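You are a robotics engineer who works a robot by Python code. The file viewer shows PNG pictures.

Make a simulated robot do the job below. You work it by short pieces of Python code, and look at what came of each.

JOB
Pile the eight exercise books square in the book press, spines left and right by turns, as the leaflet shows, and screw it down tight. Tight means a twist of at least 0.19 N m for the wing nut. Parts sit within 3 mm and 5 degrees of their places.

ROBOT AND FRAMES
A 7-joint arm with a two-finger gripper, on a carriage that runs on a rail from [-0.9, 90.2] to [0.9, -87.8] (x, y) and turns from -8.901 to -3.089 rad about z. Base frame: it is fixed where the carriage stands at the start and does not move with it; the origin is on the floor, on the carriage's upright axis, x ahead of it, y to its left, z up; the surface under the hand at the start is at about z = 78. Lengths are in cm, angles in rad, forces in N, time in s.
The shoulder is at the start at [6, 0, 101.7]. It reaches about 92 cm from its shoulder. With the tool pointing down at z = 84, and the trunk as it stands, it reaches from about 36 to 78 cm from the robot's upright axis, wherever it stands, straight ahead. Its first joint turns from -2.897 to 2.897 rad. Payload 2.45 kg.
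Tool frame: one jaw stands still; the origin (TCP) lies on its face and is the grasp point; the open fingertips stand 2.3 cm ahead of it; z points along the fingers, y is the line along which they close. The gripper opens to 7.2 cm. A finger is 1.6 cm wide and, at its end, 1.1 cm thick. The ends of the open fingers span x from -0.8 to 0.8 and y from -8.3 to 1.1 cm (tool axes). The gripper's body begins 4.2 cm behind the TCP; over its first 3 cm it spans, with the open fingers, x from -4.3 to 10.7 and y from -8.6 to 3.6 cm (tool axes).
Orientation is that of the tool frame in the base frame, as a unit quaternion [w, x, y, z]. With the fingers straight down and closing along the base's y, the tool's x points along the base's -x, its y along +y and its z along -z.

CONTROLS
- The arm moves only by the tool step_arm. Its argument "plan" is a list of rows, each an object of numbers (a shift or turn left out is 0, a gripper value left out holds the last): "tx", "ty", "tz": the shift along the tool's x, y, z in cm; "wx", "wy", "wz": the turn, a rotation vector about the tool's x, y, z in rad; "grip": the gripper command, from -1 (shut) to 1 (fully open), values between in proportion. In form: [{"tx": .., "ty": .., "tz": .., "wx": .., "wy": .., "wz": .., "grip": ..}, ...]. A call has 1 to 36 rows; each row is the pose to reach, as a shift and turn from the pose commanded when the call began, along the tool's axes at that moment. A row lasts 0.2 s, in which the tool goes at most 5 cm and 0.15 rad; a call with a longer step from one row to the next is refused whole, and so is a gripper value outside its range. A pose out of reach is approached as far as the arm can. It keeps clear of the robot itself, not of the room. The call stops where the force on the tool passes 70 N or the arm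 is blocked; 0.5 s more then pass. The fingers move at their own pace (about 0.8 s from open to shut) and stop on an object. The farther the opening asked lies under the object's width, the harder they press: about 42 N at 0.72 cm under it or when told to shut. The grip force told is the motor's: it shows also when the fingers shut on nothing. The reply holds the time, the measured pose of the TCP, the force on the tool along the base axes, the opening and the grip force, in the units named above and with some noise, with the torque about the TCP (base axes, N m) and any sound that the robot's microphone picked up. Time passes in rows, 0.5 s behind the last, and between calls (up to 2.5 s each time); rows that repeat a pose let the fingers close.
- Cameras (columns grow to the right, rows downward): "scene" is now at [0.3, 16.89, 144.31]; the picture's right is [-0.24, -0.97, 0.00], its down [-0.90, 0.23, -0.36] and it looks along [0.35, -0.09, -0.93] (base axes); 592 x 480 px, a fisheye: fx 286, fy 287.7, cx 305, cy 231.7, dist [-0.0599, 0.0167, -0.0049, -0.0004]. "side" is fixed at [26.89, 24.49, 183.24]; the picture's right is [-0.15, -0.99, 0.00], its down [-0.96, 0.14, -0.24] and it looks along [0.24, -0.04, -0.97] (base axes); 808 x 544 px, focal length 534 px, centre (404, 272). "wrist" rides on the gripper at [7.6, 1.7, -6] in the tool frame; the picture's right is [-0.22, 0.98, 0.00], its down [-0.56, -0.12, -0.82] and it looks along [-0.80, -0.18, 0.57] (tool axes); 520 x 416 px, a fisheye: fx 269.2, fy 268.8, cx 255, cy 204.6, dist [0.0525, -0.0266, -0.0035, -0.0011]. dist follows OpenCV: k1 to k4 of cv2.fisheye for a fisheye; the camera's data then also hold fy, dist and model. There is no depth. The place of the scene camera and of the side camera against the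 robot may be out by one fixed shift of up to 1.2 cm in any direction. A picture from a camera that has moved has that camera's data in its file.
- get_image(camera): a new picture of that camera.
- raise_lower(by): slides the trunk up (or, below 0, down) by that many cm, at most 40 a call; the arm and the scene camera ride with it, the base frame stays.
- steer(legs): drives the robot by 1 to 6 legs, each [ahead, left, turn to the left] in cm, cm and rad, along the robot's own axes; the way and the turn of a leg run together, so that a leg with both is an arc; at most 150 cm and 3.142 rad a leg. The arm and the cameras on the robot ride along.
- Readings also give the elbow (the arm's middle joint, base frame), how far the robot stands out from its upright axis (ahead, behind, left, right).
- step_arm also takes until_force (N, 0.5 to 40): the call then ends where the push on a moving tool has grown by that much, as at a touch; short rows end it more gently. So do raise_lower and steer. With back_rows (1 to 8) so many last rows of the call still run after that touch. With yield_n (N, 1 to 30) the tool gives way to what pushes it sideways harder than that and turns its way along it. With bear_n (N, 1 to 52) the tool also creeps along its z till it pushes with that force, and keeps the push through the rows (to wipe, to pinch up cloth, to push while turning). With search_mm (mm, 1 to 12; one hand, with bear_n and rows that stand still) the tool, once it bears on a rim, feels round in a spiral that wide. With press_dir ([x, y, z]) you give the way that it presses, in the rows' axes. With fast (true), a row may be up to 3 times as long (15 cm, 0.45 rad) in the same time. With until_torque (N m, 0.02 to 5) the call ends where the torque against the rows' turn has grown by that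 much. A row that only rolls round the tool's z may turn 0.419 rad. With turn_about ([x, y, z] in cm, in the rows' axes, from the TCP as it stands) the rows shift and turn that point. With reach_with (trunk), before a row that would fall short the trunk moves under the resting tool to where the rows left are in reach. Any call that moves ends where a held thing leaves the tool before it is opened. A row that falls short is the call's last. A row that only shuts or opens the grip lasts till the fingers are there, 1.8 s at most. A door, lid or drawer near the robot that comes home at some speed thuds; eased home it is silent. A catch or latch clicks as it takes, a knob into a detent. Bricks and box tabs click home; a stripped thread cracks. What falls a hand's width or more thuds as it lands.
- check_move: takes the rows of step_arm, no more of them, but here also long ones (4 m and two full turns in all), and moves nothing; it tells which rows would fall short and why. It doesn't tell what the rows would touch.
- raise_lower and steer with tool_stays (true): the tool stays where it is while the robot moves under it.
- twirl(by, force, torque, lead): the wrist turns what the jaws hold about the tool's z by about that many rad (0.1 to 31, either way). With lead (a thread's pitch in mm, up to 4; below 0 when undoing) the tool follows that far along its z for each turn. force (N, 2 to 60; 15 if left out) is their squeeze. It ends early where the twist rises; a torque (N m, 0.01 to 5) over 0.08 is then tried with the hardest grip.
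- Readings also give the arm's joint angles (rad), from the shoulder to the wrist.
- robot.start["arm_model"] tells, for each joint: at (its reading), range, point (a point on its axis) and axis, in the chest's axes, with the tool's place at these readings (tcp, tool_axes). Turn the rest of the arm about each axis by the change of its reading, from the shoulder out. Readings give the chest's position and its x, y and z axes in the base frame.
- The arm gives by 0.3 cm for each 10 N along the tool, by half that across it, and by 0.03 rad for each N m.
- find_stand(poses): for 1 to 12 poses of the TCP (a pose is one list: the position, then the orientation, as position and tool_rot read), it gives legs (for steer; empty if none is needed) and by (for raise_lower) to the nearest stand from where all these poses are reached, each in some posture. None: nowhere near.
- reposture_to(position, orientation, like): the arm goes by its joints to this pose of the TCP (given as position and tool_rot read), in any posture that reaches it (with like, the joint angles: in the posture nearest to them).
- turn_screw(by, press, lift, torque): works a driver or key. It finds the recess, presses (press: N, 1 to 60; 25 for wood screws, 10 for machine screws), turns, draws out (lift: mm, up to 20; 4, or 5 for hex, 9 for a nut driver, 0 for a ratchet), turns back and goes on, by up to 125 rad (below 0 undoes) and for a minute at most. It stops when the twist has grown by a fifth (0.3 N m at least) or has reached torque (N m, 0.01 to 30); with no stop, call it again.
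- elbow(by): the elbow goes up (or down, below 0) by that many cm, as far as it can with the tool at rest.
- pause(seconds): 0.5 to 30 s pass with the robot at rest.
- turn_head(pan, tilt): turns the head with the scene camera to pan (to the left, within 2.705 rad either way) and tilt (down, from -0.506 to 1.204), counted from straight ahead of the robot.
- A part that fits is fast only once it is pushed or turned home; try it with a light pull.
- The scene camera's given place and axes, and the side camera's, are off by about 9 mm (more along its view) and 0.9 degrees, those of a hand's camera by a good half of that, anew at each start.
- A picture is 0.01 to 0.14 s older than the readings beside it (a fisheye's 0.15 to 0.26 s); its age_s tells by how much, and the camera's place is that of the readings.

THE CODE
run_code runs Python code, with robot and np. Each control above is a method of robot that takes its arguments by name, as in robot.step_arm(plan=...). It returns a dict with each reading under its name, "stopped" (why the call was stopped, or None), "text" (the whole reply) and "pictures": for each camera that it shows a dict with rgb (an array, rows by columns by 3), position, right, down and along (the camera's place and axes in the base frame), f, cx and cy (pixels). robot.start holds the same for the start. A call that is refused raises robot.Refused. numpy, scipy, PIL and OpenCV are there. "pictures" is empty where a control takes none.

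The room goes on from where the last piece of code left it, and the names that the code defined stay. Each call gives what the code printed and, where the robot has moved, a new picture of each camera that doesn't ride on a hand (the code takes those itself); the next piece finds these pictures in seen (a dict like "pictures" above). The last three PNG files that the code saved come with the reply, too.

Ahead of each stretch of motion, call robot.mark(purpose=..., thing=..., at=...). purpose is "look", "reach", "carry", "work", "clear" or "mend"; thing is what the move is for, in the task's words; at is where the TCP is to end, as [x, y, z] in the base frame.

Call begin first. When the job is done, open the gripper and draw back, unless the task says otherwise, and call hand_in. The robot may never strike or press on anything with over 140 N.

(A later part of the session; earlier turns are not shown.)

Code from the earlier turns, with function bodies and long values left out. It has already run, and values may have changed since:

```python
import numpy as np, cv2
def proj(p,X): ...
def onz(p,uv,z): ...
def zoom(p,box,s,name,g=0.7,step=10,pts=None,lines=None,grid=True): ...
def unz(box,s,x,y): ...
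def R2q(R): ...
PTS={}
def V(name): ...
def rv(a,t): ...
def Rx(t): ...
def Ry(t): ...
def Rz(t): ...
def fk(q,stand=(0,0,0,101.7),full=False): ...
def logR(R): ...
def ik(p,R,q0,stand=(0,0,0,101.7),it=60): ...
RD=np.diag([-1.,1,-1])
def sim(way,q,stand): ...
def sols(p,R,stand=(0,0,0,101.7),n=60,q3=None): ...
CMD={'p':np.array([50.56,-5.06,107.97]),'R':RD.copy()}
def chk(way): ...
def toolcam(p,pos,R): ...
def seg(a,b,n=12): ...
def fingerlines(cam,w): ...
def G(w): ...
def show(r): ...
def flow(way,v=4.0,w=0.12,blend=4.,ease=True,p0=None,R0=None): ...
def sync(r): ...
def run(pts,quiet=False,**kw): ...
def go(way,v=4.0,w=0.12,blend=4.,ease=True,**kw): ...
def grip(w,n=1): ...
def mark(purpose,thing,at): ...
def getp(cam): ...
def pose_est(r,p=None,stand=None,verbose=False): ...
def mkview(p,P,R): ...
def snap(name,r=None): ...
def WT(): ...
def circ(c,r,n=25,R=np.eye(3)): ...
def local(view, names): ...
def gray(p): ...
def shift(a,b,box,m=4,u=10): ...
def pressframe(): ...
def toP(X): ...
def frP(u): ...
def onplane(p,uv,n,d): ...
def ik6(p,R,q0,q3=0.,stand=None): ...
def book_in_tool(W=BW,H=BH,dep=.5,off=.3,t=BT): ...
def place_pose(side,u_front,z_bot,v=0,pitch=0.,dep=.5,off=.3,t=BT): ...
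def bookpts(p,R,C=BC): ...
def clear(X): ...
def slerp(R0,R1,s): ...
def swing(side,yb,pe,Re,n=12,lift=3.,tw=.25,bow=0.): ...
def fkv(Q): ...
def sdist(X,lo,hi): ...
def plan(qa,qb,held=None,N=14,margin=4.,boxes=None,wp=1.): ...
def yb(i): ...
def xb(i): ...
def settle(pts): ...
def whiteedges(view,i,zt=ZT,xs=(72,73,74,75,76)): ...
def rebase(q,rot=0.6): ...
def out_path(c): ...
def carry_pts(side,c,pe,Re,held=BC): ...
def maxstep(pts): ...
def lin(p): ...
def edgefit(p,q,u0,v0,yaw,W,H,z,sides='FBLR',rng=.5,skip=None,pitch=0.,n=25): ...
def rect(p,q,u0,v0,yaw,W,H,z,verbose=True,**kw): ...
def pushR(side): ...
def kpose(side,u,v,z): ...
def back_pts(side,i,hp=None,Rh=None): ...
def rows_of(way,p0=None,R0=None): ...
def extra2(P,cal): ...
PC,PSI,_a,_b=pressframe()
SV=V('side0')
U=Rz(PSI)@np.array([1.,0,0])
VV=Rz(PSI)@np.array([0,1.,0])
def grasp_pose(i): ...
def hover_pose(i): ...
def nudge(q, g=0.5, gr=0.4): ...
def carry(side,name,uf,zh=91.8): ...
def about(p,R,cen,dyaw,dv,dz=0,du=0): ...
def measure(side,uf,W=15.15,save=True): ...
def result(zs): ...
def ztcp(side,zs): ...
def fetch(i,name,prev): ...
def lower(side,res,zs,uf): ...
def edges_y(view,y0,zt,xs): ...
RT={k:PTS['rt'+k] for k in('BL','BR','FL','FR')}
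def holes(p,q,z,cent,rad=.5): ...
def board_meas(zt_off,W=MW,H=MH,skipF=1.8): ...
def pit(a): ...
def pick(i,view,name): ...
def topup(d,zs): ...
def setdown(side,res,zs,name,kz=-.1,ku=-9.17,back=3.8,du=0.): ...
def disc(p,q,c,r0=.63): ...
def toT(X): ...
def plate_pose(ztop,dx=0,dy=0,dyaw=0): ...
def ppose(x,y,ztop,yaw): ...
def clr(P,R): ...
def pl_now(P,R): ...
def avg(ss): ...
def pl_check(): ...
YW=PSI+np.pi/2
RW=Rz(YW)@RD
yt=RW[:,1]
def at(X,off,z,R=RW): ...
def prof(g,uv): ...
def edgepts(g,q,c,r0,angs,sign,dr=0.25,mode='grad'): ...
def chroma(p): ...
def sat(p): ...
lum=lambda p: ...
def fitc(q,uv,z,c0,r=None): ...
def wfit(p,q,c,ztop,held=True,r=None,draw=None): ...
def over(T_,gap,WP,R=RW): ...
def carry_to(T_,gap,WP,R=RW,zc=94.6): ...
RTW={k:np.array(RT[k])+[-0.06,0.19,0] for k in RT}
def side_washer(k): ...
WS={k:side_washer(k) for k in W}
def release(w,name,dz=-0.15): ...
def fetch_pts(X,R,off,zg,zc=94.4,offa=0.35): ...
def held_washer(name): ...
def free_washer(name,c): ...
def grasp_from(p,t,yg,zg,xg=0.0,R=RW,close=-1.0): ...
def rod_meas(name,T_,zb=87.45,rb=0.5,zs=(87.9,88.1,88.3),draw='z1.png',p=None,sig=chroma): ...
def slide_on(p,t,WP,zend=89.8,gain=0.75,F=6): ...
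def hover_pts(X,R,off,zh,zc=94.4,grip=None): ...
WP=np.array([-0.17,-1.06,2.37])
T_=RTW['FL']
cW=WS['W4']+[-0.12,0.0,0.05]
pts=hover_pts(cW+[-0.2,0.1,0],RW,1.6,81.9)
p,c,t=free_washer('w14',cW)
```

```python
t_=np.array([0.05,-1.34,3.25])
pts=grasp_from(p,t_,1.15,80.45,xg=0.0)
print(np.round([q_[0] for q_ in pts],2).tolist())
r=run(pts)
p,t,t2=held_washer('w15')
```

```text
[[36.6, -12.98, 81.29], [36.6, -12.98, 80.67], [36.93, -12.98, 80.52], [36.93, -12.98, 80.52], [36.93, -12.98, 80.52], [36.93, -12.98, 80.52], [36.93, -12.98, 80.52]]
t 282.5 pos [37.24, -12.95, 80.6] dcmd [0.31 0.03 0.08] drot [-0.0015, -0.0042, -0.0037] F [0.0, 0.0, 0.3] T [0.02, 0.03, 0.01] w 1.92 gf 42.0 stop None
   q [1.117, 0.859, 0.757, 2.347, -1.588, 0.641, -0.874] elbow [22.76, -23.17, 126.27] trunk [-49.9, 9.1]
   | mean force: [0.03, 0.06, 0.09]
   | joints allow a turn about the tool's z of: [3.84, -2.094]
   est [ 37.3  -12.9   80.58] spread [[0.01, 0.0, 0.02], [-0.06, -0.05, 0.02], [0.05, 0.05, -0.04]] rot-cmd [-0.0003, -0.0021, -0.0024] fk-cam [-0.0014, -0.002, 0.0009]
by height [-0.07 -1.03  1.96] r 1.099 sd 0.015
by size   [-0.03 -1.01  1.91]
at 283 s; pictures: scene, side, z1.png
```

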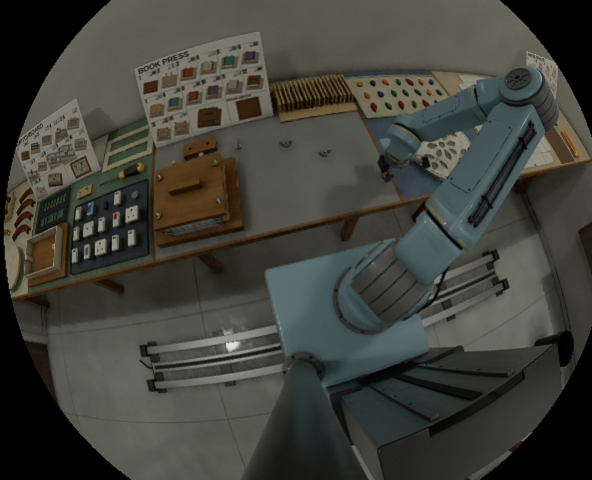

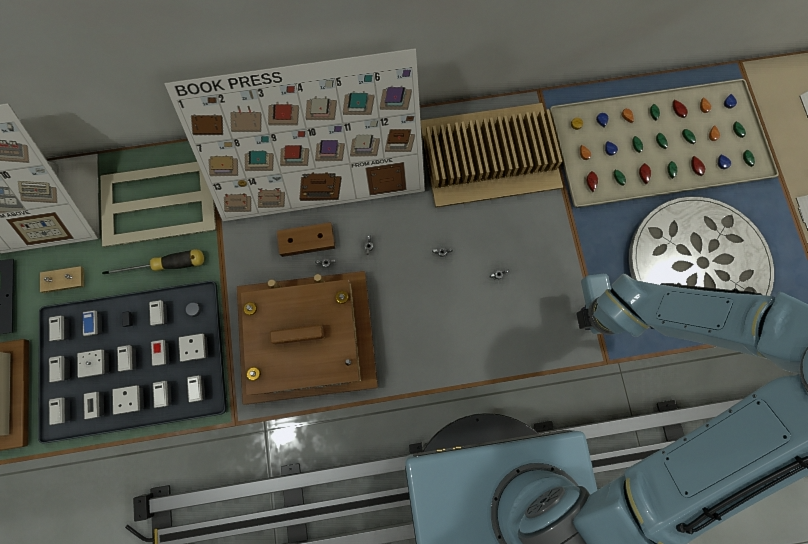

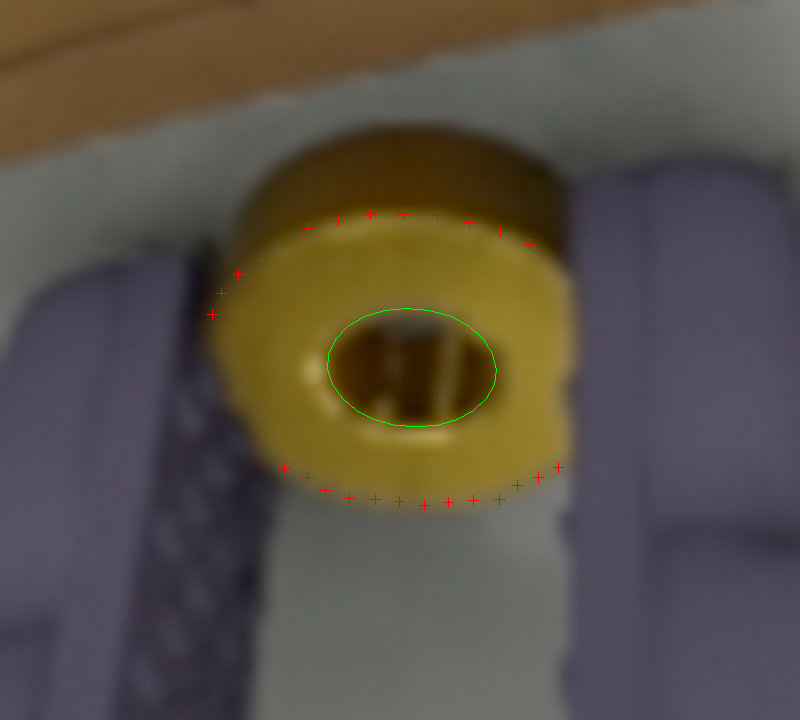

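```python
WP=np.array([-0.07,-1.02,2.6])
T_=RTW['FR']+[-0.04,-0.06,0]
pts=carry_to(T_+[-0.17,0.08,0],0.6,WP,zc=94.2)
mark('carry','washer',over(T_,-1.7,WP))
r=run(pts)
p,c,t=rod_meas('w16',T_)
```

```text
t 286.0 pos [34.95, 33.91, 92.32] dcmd [ 0.11  0.15 -0.13] drot [-0.0014, -0.0014, -0.0009] F [0.4, 0.2, -0.6] T [-0.06, 0.05, 0.0] w 1.92 gf 42.1 stop None
   q [0.017, 0.752, 1.108, 2.159, -1.218, 0.997, -0.108] elbow [35.03, 7.75, 130.15] trunk [-49.9, 9.1]
   | joints allow a turn about the tool's z of: [6.283, -2.967]
   est [34.85 33.88 92.28] spread [[-0.01, -0.08, -0.03], [0.1, 0.03, 0.04], [-0.1, 0.04, -0.01]] rot-cmd [-0.0015, -0.0035, -0.0004] fk-cam [-0.0008, 0.0006, -0.0012]
hole [36.02 33.86 87.45] tool [-0.02 -1.16  4.83] sd 0.024 rod lateral/dia [[0.02, 0.9], [0.05, 0.81], [0.11, 0.7]] n in tool [ 0.36 -0.93  0.  ]
at 286 s; pictures: scene, side, z1.png
```

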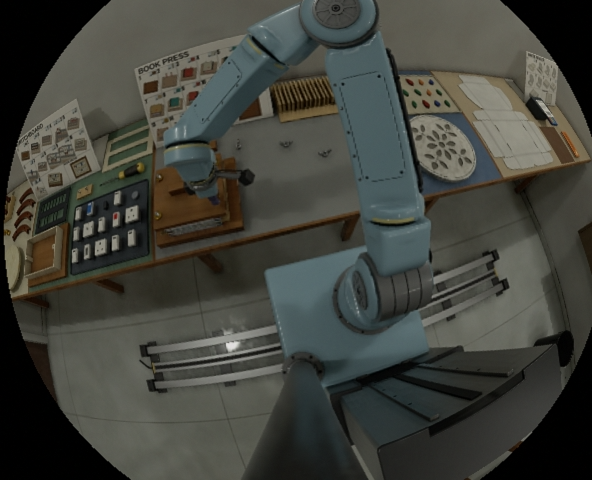

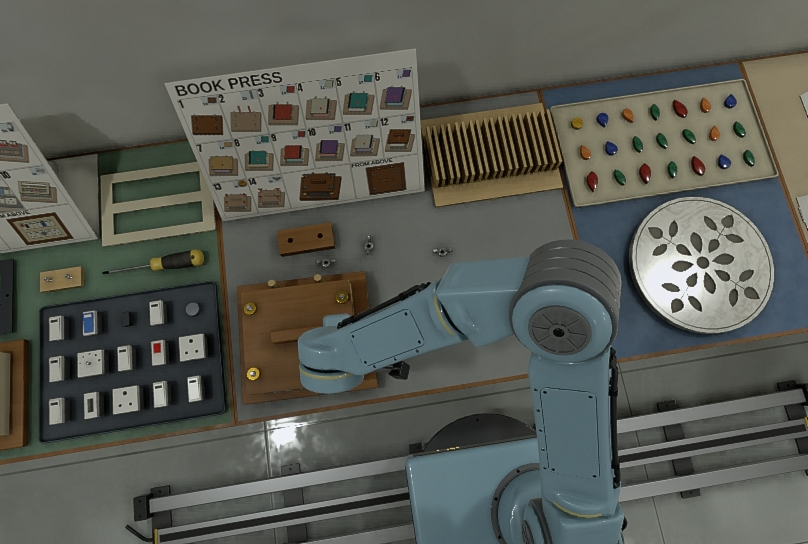

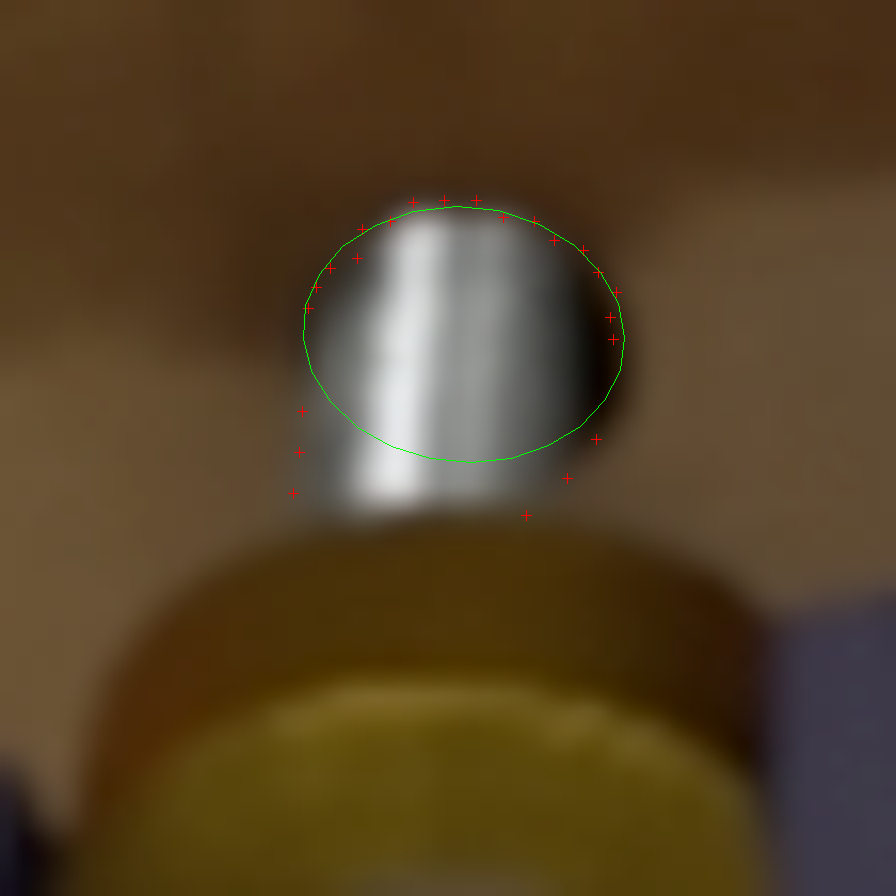

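```python
r=slide_on(p,t+[0.0,-0.07,0],WP,zend=90.12)
p=snap('w17'); zoom(p,(170,70,300,230),5,'z1.png',grid=False)
```

```text
t 287.9 pos [35.1, 33.62, 90.28] dcmd [ 0.11 -0.07 -0.01] drot [-0.0014, -0.0014, -0.0009] F [-0.2, 0.8, 0.2] T [-0.01, 0.02, 0.01] w 1.92 gf 42.1 stop None
   q [-0.009, 0.784, 1.058, 2.169, -1.262, 0.953, -0.061] elbow [35.91, 8.42, 129.08] trunk [-49.9, 9.1]
   | joints allow a turn about the tool's z of: [6.283, -2.967]
   est [35.1  33.62 90.22] spread [[0.02, 0.06, -0.07], [0.0, 0.0, 0.06], [-0.02, -0.07, 0.0]] rot-cmd [-0.0017, -0.0014, -0.0015] fk-cam [0.002, -0.0021, 0.0017]
at 288 s; pictures: scene, side, z1.png
```

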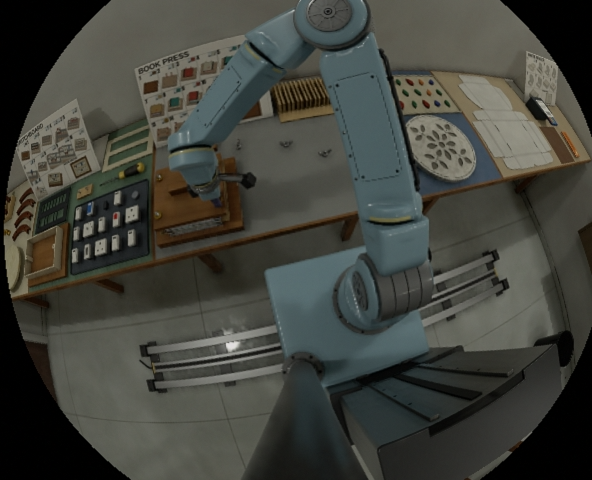

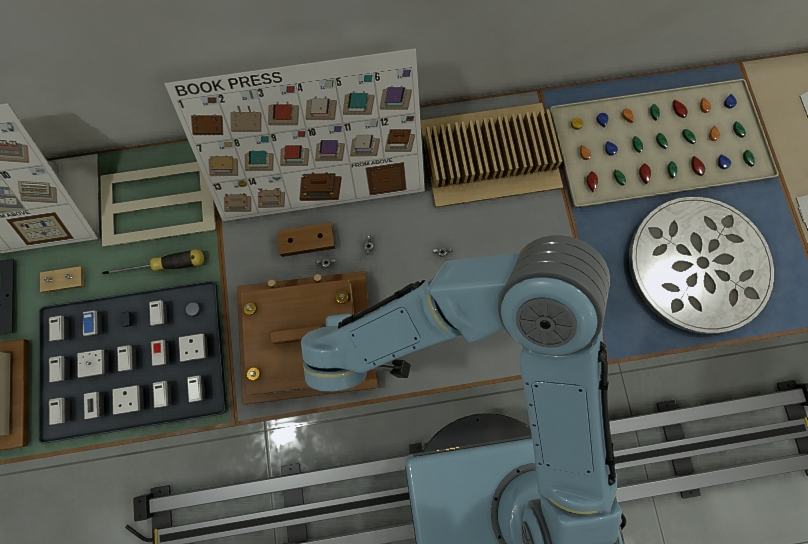

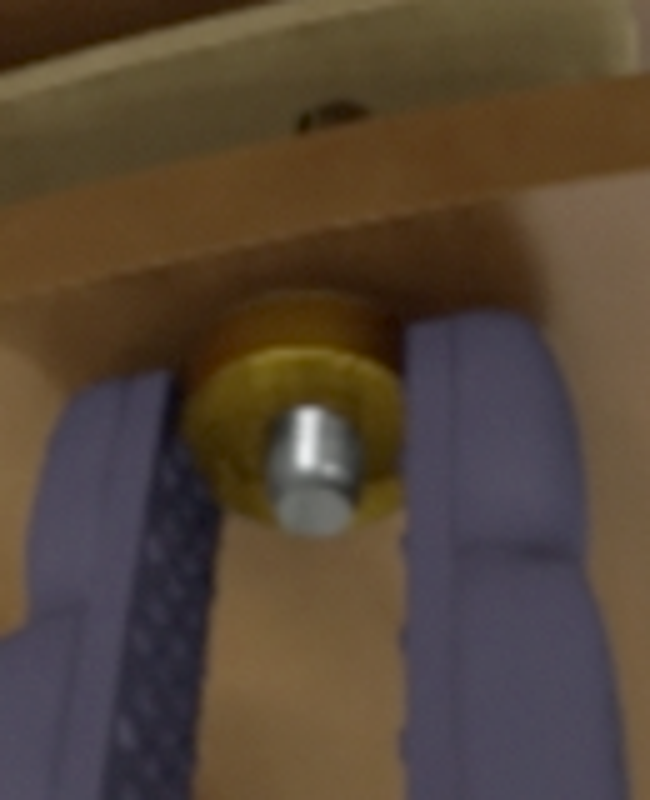

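```python
sa=avg([getp('side') for i in range(10)]); sideN=sa
zoom(sa,(265,215,395,285),9,'z1.png',grid=True)
zoom(sa,(420,235,470,270),18,'z2.png',grid=True)
q0=V('w0'); bxn=(385,40,455,150)
N4=np.array(PTS['N4'])
for z in (78.8,79.0,79.2):
    X=onz(q0,unz(bxn,9,332,500),z).ravel(); e=[onz(q0,unz(bxn,9,*xy),z).ravel() for xy in ((190,535),(465,470),(270,622))]
    print(z,np.round(X,2),'side',np.round(onz(SV,proj(SV,N4).ravel(),z).ravel(),2),[round(np.linalg.norm(a-X),2) for a in e])
for z in (79.6,79.8,80.0,80.2):
    a=onz(q0,unz(bxn,9,428,305),z).ravel(); b_=onz(q0,unz(bxn,9,404,888),z).ravel(); c_=onz(q0,unz(bxn,9,422,418),z).ravel(); d_=onz(q0,unz(bxn,9,405,785),z).ravel()
    print(z,'mid',np.round((a+b_)/2,2),'span',round(np.linalg.norm(a-b_),2),'inner',round(np.linalg.norm(c_-d_),2),'dir',round(np.arctan2(*(b_-a)[[1,0]]),3),'thick',round(np.linalg.norm(onz(q0,unz(bxn,9,395,315),z)-onz(q0,unz(bxn,9,458,298),z)),2))
```

```text
78.8 [49.73  2.53 78.8 ] side [49.74  2.5  78.8 ] [np.float64(0.83), np.float64(0.81), np.float64(0.82)]
79.0 [49.85  2.38 79.  ] side [49.69  2.54 79.  ] [np.float64(0.81), np.float64(0.79), np.float64(0.8)]
79.2 [49.97  2.23 79.2 ] side [49.65  2.58 79.2 ] [np.float64(0.8), np.float64(0.78), np.float64(0.79)]
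79.6 mid [49.54  2.75 79.6 ] span 3.83 inner 2.4 dir 1.74 thick 0.34
79.8 mid [49.68  2.59 79.8 ] span 3.75 inner 2.34 dir 1.74 thick 0.33
80.0 mid [49.81  2.42 80.  ] span 3.67 inner 2.29 dir 1.74 thick 0.33
80.2 mid [49.95  2.25 80.2 ] span 3.58 inner 2.24 dir 1.74 thick 0.32
at 288 s; pictures: z1.png, z2.png
```

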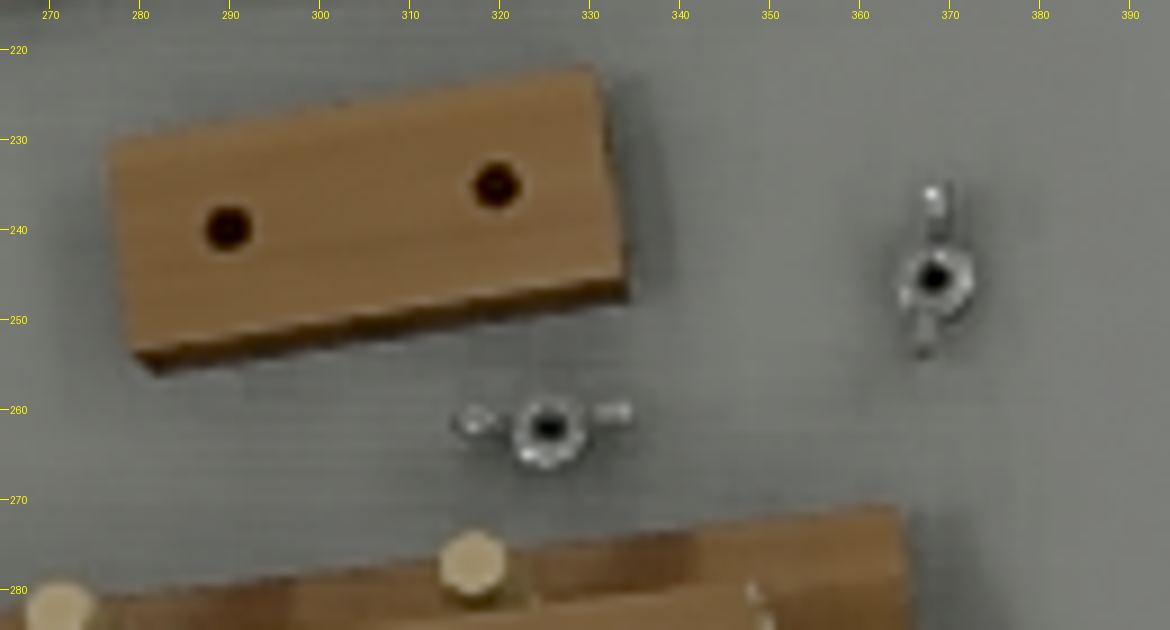

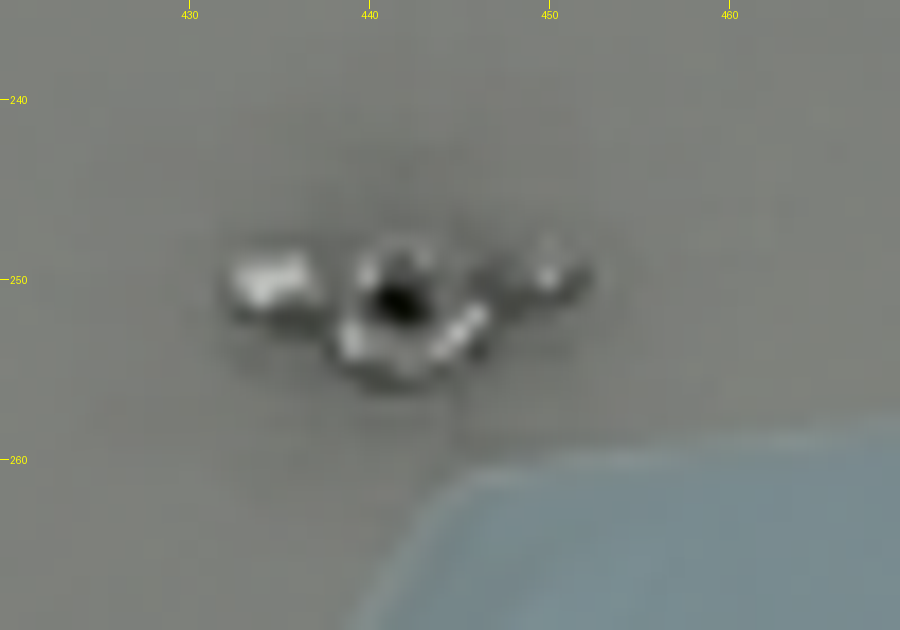

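```python
b1=(265,215,395,285); b2=(420,235,470,270)
def sdir(b,s,a,c): 
    A=onz(SV,unz(b,s,*a),79.85).ravel(); B=onz(SV,unz(b,s,*c),79.85).ravel(); return np.round((A+B)/2,2),round(np.arctan2(*(A-B)[[1,0]]),3),round(np.linalg.norm(A-B),2)
print('N1',sdir(b1,9,(457,419),(632,410)),np.round(onz(SV,unz(b1,9,549,428),78.9).ravel(),2))
print('N2',sdir(b1,9,(933,185),(924,355)),np.round(onz(SV,unz(b1,9,935,278),78.9).ravel(),2))
print('N3',sdir(b2,18,(232,276),(592,270)),np.round(onz(SV,unz(b2,18,402,302),78.9).ravel(),2))
for z in (80.,80.5,81): print('block top',z,[np.round(onz(SV,unz(b1,9,*xy),z).ravel()[:2],2) for xy in ((627,278),(132,352))])
print('block foot',[np.round(onz(SV,unz(b1,9,*xy),77.95).ravel()[:2],2) for xy in ((630,301),(155,377))])
print('base back',np.round(PTS['bBR'],2),np.round(PTS['bBL'],2),'peg',np.round(frP([9.93,-4.2,87.6]),2))
print([ (k,np.round(PTS[k],2)) for k in ('HL','HR','PL','PR','PRt')])
```

```text
N1 (array([57.23, 36.33, 79.85]), np.float64(1.476), np.float64(3.86)) [57.18 36.37 78.9 ]
N2 (array([59.29, 27.5 , 79.85]), np.float64(-0.183), np.float64(3.95)) [59.37 27.4  78.9 ]
N3 (array([56.01, 12.87, 79.85]), np.float64(1.44), np.float64(4.0)) [55.95 12.92 78.9 ]
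block top 80.0 [array([60.04, 34.15]), array([59.96, 45.18])]
block top 80.5 [array([59.88, 34.1 ]), array([59.8 , 45.08])]
block top 81 [array([59.72, 34.06]), array([59.65, 44.98])]
block foot [array([60.14, 34.32]), array([59.95, 45.12])]
base back [53.78 28.87 80.83] [54.4  53.81 80.89] peg [51.98 37.22 87.6 ]
[('HL', array([52.21, 45.58, 80.85])), ('HR', array([51.99, 37.2 , 80.85])), ('PL', array([62.52, 42.8 , 86.69])), ('PR', array([62.58, 36.88, 86.68])), ('PRt', array([51.98, 37.27, 87.6 ]))]
at 288 s; pictures: none, as the robot has not moved
```

```python
NUT={'N1':(np.array([57.19,36.36,78.9]),1.476),'N2':(np.array([59.37,27.42,78.9]),-0.183),'N3':(np.array([55.97,12.92,78.9]),1.44),'N4':(np.array([49.72,2.52,78.9]),1.74)}
def boxpts(lo,hi,st=0.5):
    ax=[np.linspace(a,b,max(2,int(np.ceil((b-a)/st))+1)) for a,b in zip(lo,hi)]; g=np.stack(np.meshgrid(*ax,indexing='ij'),-1).reshape(-1,3)
    m=np.any(np.isclose(g,lo)|np.isclose(g,hi),1); return g[m]
def handpts(w): 
    return np.r_[boxpts([-.8,0,-1],[.8,1.3,2.37]),boxpts([-.8,-w-1.3,-1],[.8,-w,2.37]),boxpts([-.9,0,-4.2],[.9,1.8,-1]),boxpts([-.9,-w-1.8,-4.2],[.9,-w,-1])],boxpts([-4.3,-8.6,-9],[10.7,3.6,-4.2],0.8)
def dbox(X,lo,hi): return np.linalg.norm(np.maximum(np.maximum(np.array(lo)-X,X-np.array(hi)),0),axis=1).min()
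def dcyl(X,c,r,top): return np.hypot(np.maximum(np.hypot(X[:,0]-c[0],X[:,1]-c[1])-r,0),np.maximum(X[:,2]-top,0)).min()
def room(P,R,w,skip=(),extra=None):
    out=[]
    for X in handpts(w)+(() if extra is None else (extra,)):
        X=P+X@R.T; L=np.c_[(X-PC)@U,(X-PC)@VV,X[:,2]]
        d={'base':dbox(L,[-12,-12.6,70],[12,12.6,80.95]),'pile':dbox(L,[-9.2,-9.9,70],[9.2,9.9,87.5]),'handle':dbox(L,[-1.1,-4.4,70],[1.1,4.4,90.1]),'block':dbox(X,[60,34.1,70],[65.2,45.2,80.2]),'rack':dbox(X,[68.5,-14.5,70],[86,12.6,84])}
        for s in (1,-1): d['peg%d'%s]=dcyl(X,frP([9.93,4.2*s,0]),0.64,87.6)
        for k in RT:
            if k not in skip: d[k]=dcyl(X,RT[k],1.9 if k in ON else 1.1,ON.get(k,89.25))
        for k in NUT:
            if k not in skip: d[k]=dcyl(X,NUT[k][0],1.9,79.9)
        d['leaf']=((69.3+(X[:,2]-78.5)*0.604-X[:,0])*0.856).min()
        k=min(d,key=d.get); out.append((k,round(float(d[k]),2)))
    return out
ON={}
def RY(y): return Rz(y)@RD
X,wd=NUT['N2']; y2=wd+np.pi; R2=RY(y2)
P0=CMD['p']+0.35*yt; hv=at(X,1.35,82.6,R2)
way=[(np.r_[P0[:2],93.6],RY(YW+0.05),None,3.0),(np.array([50,30.,94.0]),RY(YW+0.95),None,3.5),(hv+[-1.2,0.3,6.0],RY(y2-0.08),None,3.5),(hv,R2,None,1.8)]
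pts=settle(flow(way,v=3.6,w=0.13,blend=3.5,p0=P0,R0=CMD['R']))
for P,R,g in pts: print(np.round(P,1),room(P,R,3.0,('FR','N2')))
print(robot.check_move(plan=rows_of(pts))['text'])
```

```text
[34.6 33.7 91.1] [('pile', 1.24), ('handle', 5.21)]
[35.1 33.6 92.8] [('pile', 2.92), ('handle', 6.89)]
[36.6 33.2 93.6] [('handle', 2.97), ('handle', 7.75)]
[38.7 32.7 93.7] [('handle', 2.94), ('handle', 7.81)]
[40.8 32.2 93.8] [('BR', 2.67), ('handle', 7.86)]
[42.9 31.7 93.8] [('BR', 2.19), ('handle', 7.93)]
[45.  31.2 93.9] [('BR', 2.25), ('handle', 8.15)]
[47.1 30.7 93.9] [('BR', 2.3), ('handle', 8.64)]
[49.3 30.1 93.8] [('BR', 2.75), ('BR', 8.76)]
[51.6 29.3 92.9] [('pile', 3.32), ('BR', 7.81)]
[54.1 28.1 91.2] [('pile', 3.86), ('BR', 6.65)]
[56.5 27.  89.5] [('pile', 5.83), ('pile', 6.58)]
[58.  26.4 87.8] [('base', 5.97), ('peg-1', 5.66)]
[58.4 26.3 86.1] [('block', 5.09), ('peg-1', 4.71)]
[58.8 26.2 84.4] [('block', 4.13), ('leaf', 3.77)]
[59.  26.1 83.1] [('block', 3.76), ('leaf', 2.95)]
[59.1 26.1 82.6] [('block', 3.74), ('leaf', 2.66)]
[59.1 26.1 82.6] [('block', 3.74), ('leaf', 2.66)]
every row is in reach
at 288 s; pictures: scene, side
```

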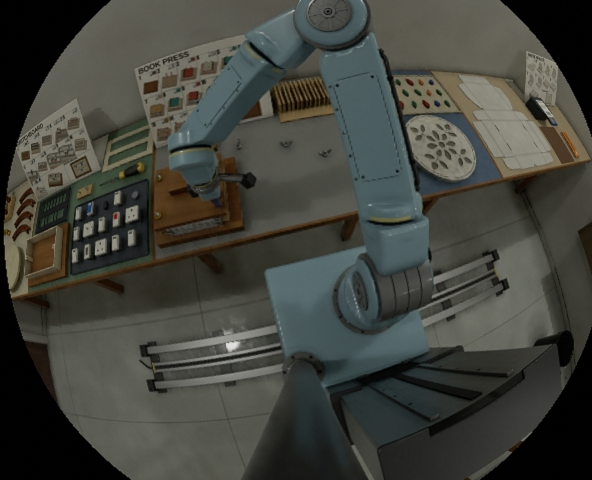

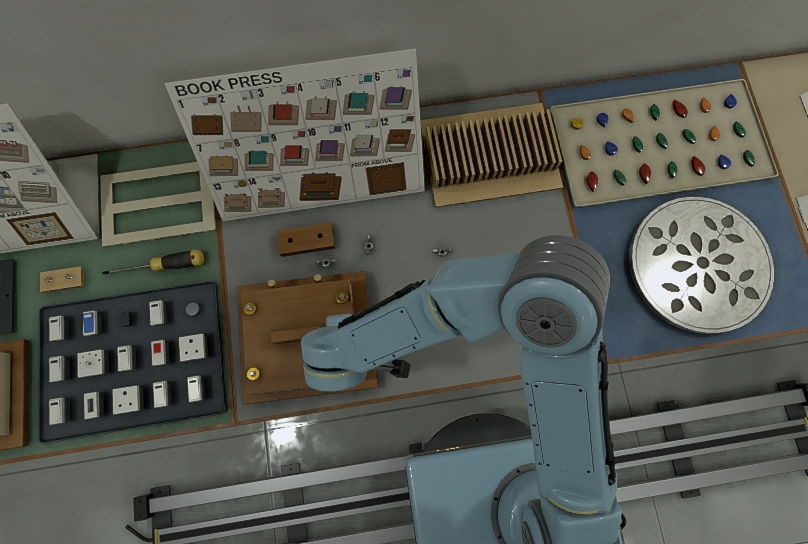

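```python
release(3.1,'washer',dz=-0.12)
mark('reach','wing nut',at(X,0.85,80.6,R2))
r=run(pts)
def nutlines(q,c,wd,zb=77.97):
    c=np.array(c); d=np.array([np.cos(wd),np.sin(wd),0]); n=np.array([-d[1],d[0],0]); b=np.r_[c[:2],zb]; L=[proj(q,circ(b+[0,0,0.95],0.8)),proj(q,circ(b+[0,0,0.95],0.38)),proj(q,circ(b,0.8))]
    for s in (1,-1): L.append(proj(q,np.array([b+[0,0,1.88]+s*d*a+n*e for a,e in ((1.17,.17),(1.87,.17),(1.87,-.17),(1.17,-.17),(1.17,.17))])))
    return L
p=snap('n0'); q=V('n0'); pa=avg([getp('wrist') for i in range(5)])
uv=proj(q,X).ravel(); bn=(int(uv[0])-40,int(uv[1])-40,int(uv[0])+40,int(uv[1])+55); print(bn)
zoom(pa,bn,10,'z1.png',lines=nutlines(q,X,wd),grid=False); zoom(pa,bn,10,'z2.png',grid=False)
```

```text
t 292.5 pos [59.27, 25.9, 82.78] dcmd [ 0.15 -0.19  0.18] drot [-0.0025, -0.0058, 0.0008] F [-0.4, 0.9, -0.6] T [0.0, 0.02, -0.03] w 3.11 gf 0.1 stop None
   q [0.182, 1.169, 0.993, 1.573, -1.447, 1.229, -2.154] elbow [43.74, 0.95, 116.0] trunk [-49.9, 9.1]
   | joints allow a turn about the tool's z of: [6.283, -0.698]
   est [59.26 25.9  82.68] spread [[-0.01, -0.03, -0.11], [0.01, -0.0, 0.1], [0.01, 0.03, 0.01]] rot-cmd [-0.0023, -0.0039, 0.0008] fk-cam [-0.0026, 0.0011, -0.0009]
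(183, 94, 263, 189)
at 293 s; pictures: scene, side, z1.png, z2.png
```

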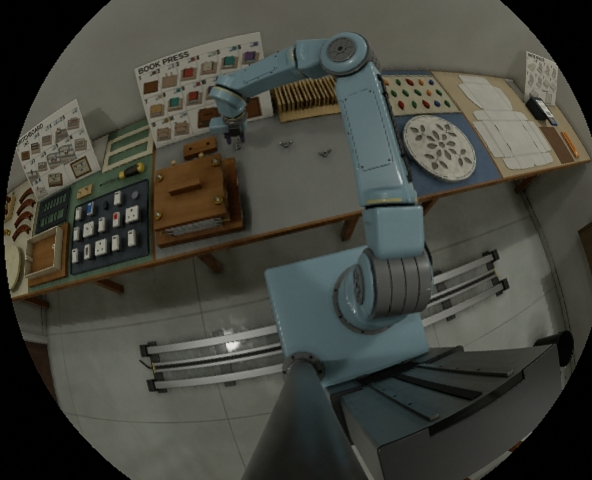

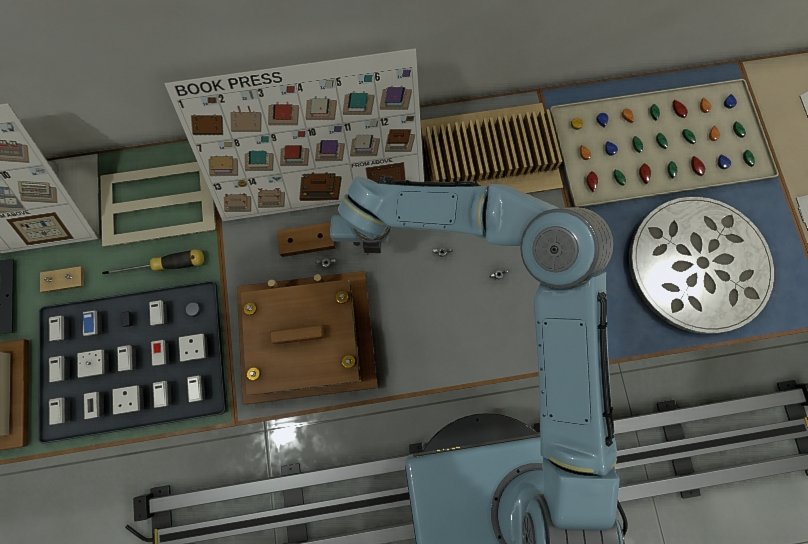

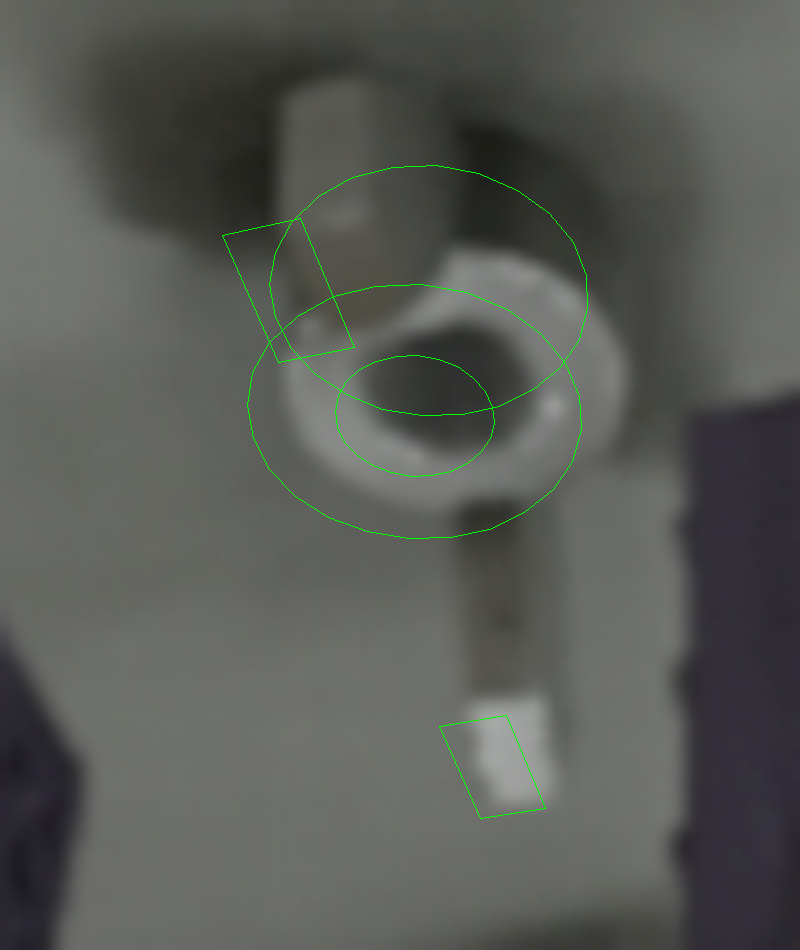

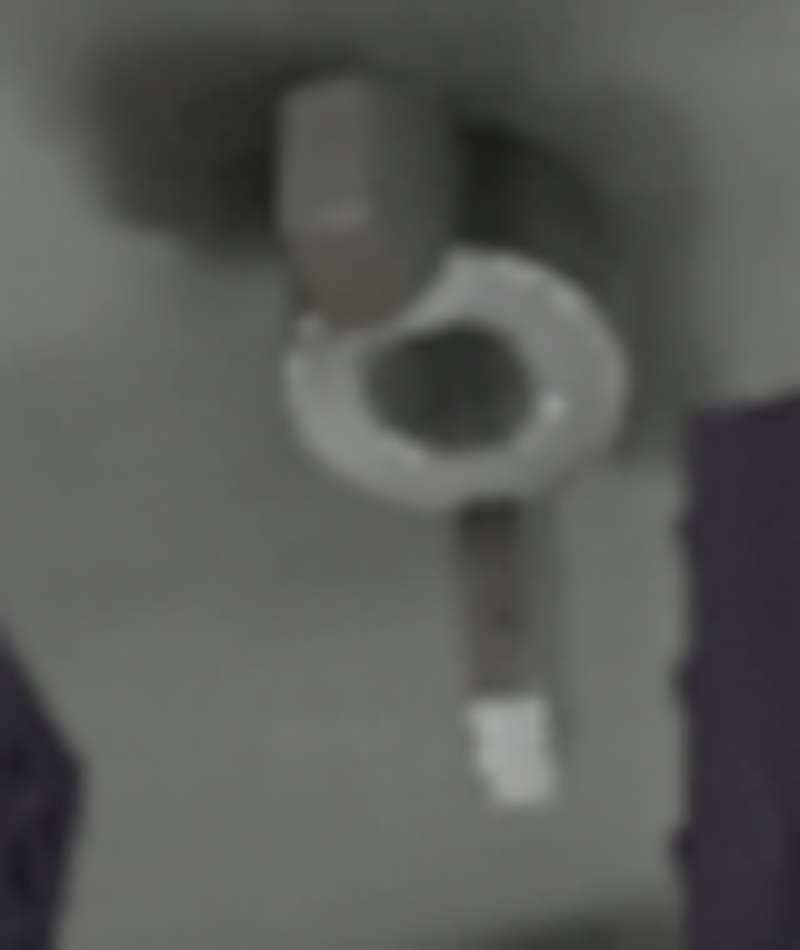

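```python
def nut_meas(p,q,bn,s,hub,nearw,farw,zb=77.97):
    c=onz(q,unz(bn,s,*hub),zb+0.98).ravel(); a=onz(q,unz(bn,s,*nearw),zb+1.9).ravel(); b=onz(q,unz(bn,s,*farw),zb+1.9).ravel()
    T=lambda X:p['R'].T@(X-p['P']); d=T(a)-T(b)
    print('hub',np.round(c,2),'tool',np.round(T(c),2),'wing mid',np.round(T((a+b)/2),2),'span',round(np.linalg.norm(d),2),'angle in tool',round(np.arctan2(d[1],d[0]),3)); return c,T(c),np.arctan2(d[1],d[0])
c,t,ang=nut_meas(p,q,bn,10,(456,380),(328,212),(522,803))
print([round(np.linalg.norm(onz(q,unz(bn,10,*xy),78.95).ravel()-c),2) for xy in ((288,375),(628,385),(470,250),(440,510))])
print('foot', [round(np.linalg.norm((onz(q,unz(bn,10,500,125),z).ravel()-c)[:2]),2) for z in (77.8,77.9,78,78.1)])
```

```text
hub [59.51 27.12 78.95] tool [ 0.01 -1.25  3.73] wing mid [-0.13 -1.33  2.81] span 3.67 angle in tool 0.061
[np.float64(0.79), np.float64(0.81), np.float64(0.77), np.float64(0.84)]
foot [np.float64(0.69), np.float64(0.75), np.float64(0.82), np.float64(0.89)]
at 293 s; pictures: none, as the robot has not moved
```

```python
R2b=R2@Rz(0.05)
pts=grasp_from(p,t+[-0.05,0,0],0.85,80.58,R=R2b)
print(np.round([q_[0] for q_ in pts],2).tolist())
r=run(pts)
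p=snap('n1'); q=V('n1'); pa=avg([getp('wrist') for i in range(5)])
bh=(190,110,280,220); zoom(pa,bh,9,'z1.png',grid=False)
```

```text
[[59.09, 26.1, 81.62], [59.09, 26.1, 80.65], [59.18, 26.45, 80.5], [59.18, 26.45, 80.5], [59.18, 26.45, 80.5], [59.18, 26.45, 80.5], [59.18, 26.45, 80.5]]
t 294.8 pos [59.35, 26.46, 80.65] dcmd [0.17 0.01 0.15] drot [-0.0025, -0.0037, 0.0044] F [-0.4, 0.0, 1.1] T [0.0, -0.02, 0.01] w 1.53 gf 42.2 stop None
   q [0.157, 1.203, 0.967, 1.557, -1.459, 1.197, -2.084] elbow [44.63, 1.87, 114.2] trunk [-49.9, 9.1]
   | mean force: [0.18, -0.43, 0.11]
   | joints allow a turn about the tool's z of: [6.283, -0.873]
   est [59.33 26.51 80.52] spread [[-0.03, 0.04, -0.11], [0.02, -0.05, 0.13], [0.01, 0.0, -0.01]] rot-cmd [-0.0029, -0.0042, 0.005] fk-cam [0.0004, 0.0009, 0.0007]
at 295 s; pictures: scene, side, z1.png
```

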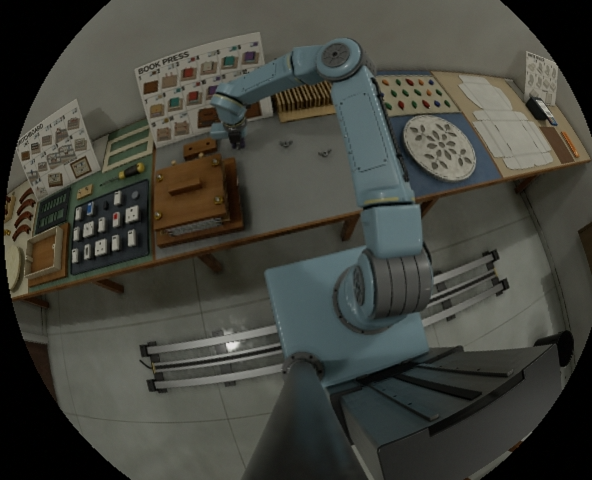

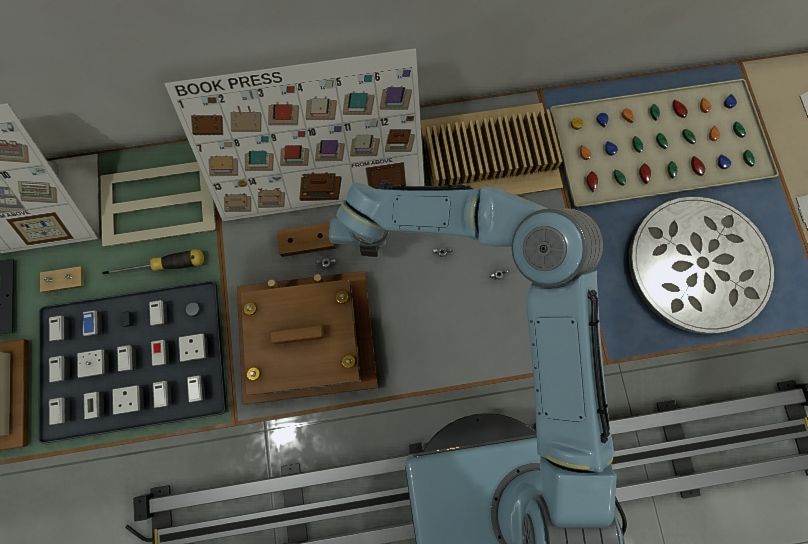

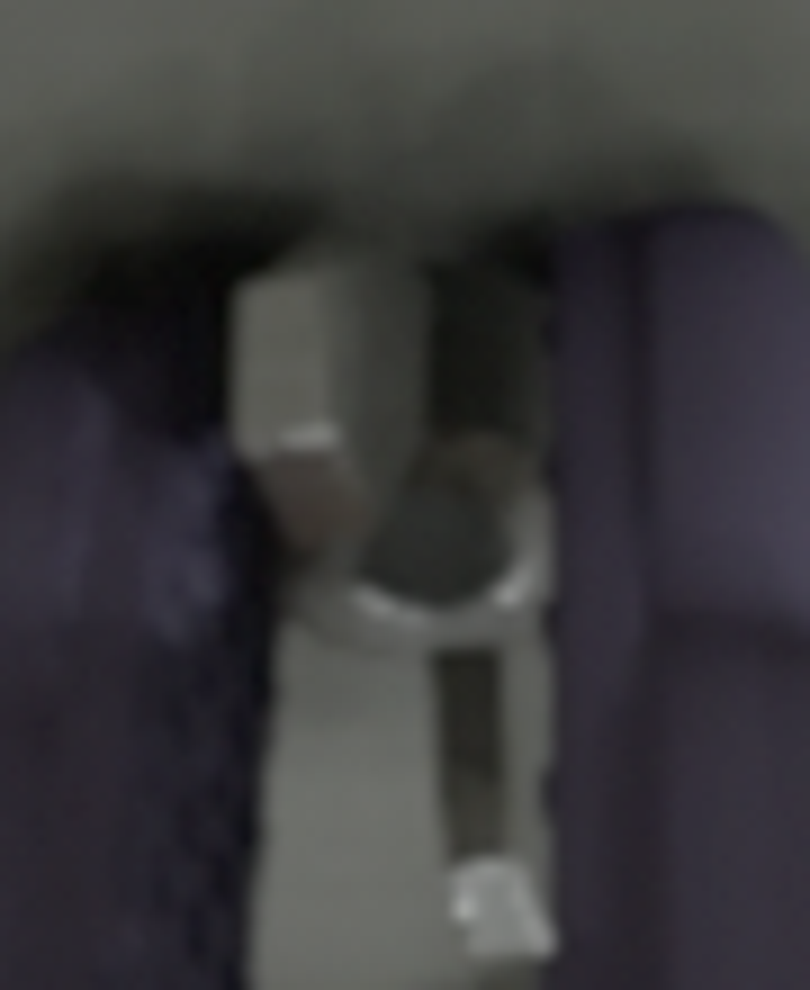

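```python
c,t,ang=nut_meas(p,q,bh,9,(437,545),(288,440),(512,953))
zoom(pa,bh,9,'z1.png',g=0.5,lines=nutlines(q,c,np.arctan2(p['R'][1,0],p['R'][0,0])-ang),grid=False)
print(np.round(p['P'],2))
```

```text
hub [59.1  27.38 78.95] tool [-0.43 -0.8   1.57] wing mid [-0.64 -0.93  0.65] span 3.84 angle in tool 0.012
[59.33 26.51 80.52]
at 295 s; pictures: z1.png
```

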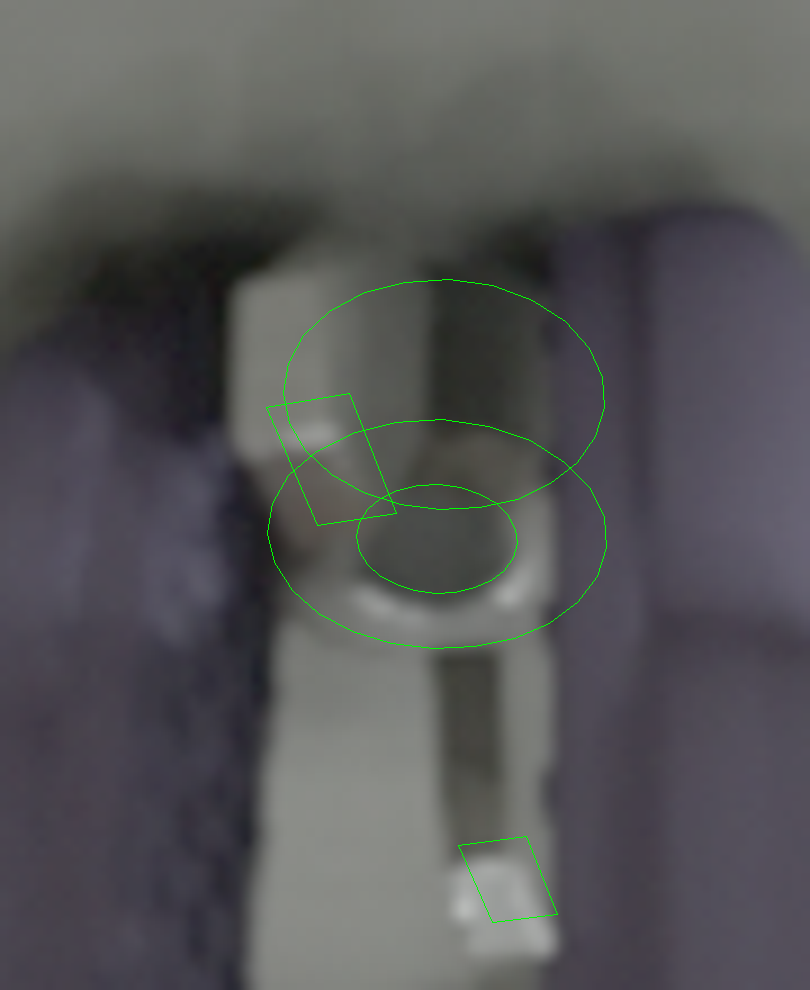

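```python
DT=np.array([0.12,0.04,0])            # true tool place = camera-measured + DT
NPc=np.array([-0.41,-0.80,2.45]); NP=NPc+DT
RTT={k:np.array(RT[k])+[-0.12,0.05,0] for k in RT}
def nutpts(NP): return NP+np.r_[boxpts([-.8,-.8,-1],[.8,.8,0]),boxpts([-1.9,-.2,-2],[1.9,.2,-.6])]
ys=3.85; Rs=RY(ys); T_=RTT['BR']; off=np.array([0.15,-0.05,0.05])
e=over(T_,0.6,NP,Rs)-off; P0=CMD['p'].copy()
way=[(P0+[-0.2,0,4],RY(y2-0.03),None,3.0),(np.array([56.0,28.5,92.5]),RY(3.35),None,3.5),(e+[1.5,-0.8,1.7],RY(ys-0.03),None,3.0),(e,Rs,None,1.2)]
pts=flow(way,v=3.6,w=0.13,blend=3.0); pts+= [pts[-1]]*2
for P,R,g in pts: print(np.round(P,1),room(P,R,1.55,('N2',),nutpts(NP)))
print(robot.check_move(plan=rows_of(pts))['text'])
```

```text
[59.1 26.4 81.5] [('block', 4.8), ('leaf', 1.83), ('base', 3.51)]
[58.9 26.5 84. ] [('base', 4.68), ('leaf', 3.5), ('base', 3.45)]
[58.2 27.  86.6] [('base', 4.97), ('peg-1', 4.01), ('base', 4.46)]
[57.3 27.6 89. ] [('pile', 5.47), ('peg-1', 5.63), ('pile', 5.03)]
[56.4 28.2 91.3] [('pile', 4.36), ('BR', 6.69), ('pile', 4.47)]
[55.1 29.  92.7] [('pile', 3.7), ('BR', 7.63), ('pile', 3.91)]
[53.4 30.  93.1] [('BR', 3.16), ('handle', 7.83), ('pile', 3.26)]
[51.7 31.  93.5] [('BR', 2.0), ('handle', 7.67), ('BR', 2.37)]
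[50.1 31.9 93.7] [('BR', 2.11), ('handle', 7.83), ('BR', 2.03)]
[49.1 32.5 93.3] [('BR', 1.65), ('handle', 7.37), ('BR', 1.57)]
[48.4 32.8 92.5] [('BR', 0.91), ('handle', 6.63), ('BR', 0.83)]
[48.2 33.  92.2] [('BR', 0.63), ('handle', 6.35), ('BR', 0.55)]
[48.2 33.  92.2] [('BR', 0.63), ('handle', 6.35), ('BR', 0.55)]
[48.2 33.  92.2] [('BR', 0.63), ('handle', 6.35), ('BR', 0.55)]
every row is in reach
at 295 s; pictures: scene, side
```

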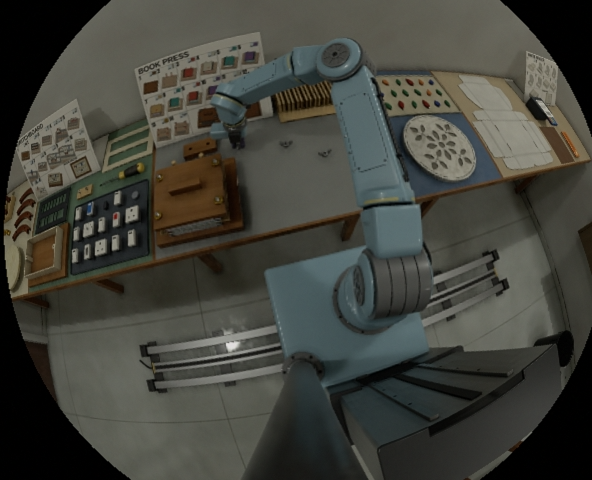

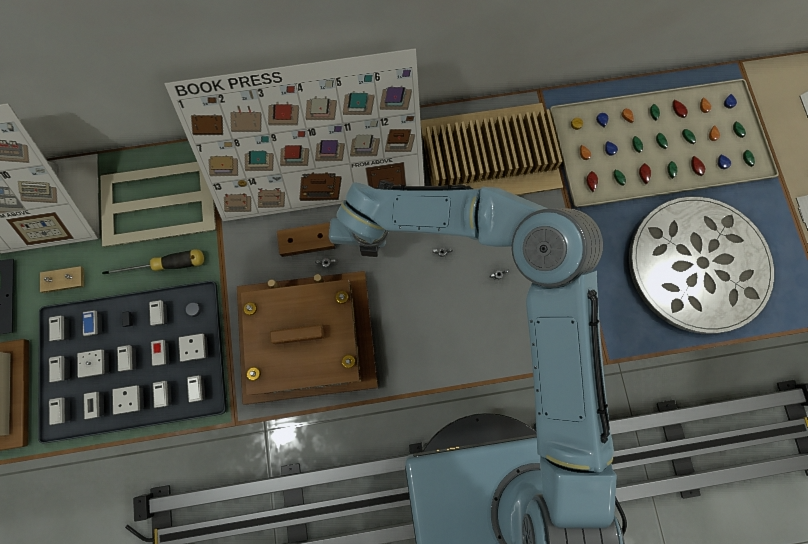

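```python
mark('carry','wing nut',over(T_,0,NP,Rs))
r=run(pts)
p=snap('n2'); q=V('n2'); pa=avg([getp('wrist') for i in range(6)])
Ts=T_-p['R']@DT
bh=(190,90,280,220); zoom(pa,bh,8,'z1.png',g=0.6,lines=[proj(q,circ(np.r_[Ts[:2],88.2],1.09)),proj(q,circ(np.r_[Ts[:2],88.2],0.4))],grid=False)
```

```text
t 297.7 pos [48.34, 33.04, 92.34] dcmd [0.14 0.06 0.09] drot [-0.0049, -0.004, 0.0028] F [-0.2, -0.8, 0.0] T [-0.03, 0.01, -0.01] w 1.53 gf 41.2 stop None
   q [0.131, 0.981, 1.175, 1.808, -1.4, 1.312, -2.793] elbow [40.6, 3.8, 123.18] trunk [-49.9, 9.1]
   | mean force: [-0.07, -0.39, -0.31]
   | joints allow a turn about the tool's z of: [6.283, -0.175]
   est [48.36 33.   92.27] spread [[-0.0, 0.0, -0.02], [-0.02, 0.04, 0.07], [0.02, -0.04, -0.05]] rot-cmd [-0.003, -0.0067, 0.0039] fk-cam [0.0029, 0.0004, -0.0001]
at 298 s; pictures: scene, side, z1.png
```

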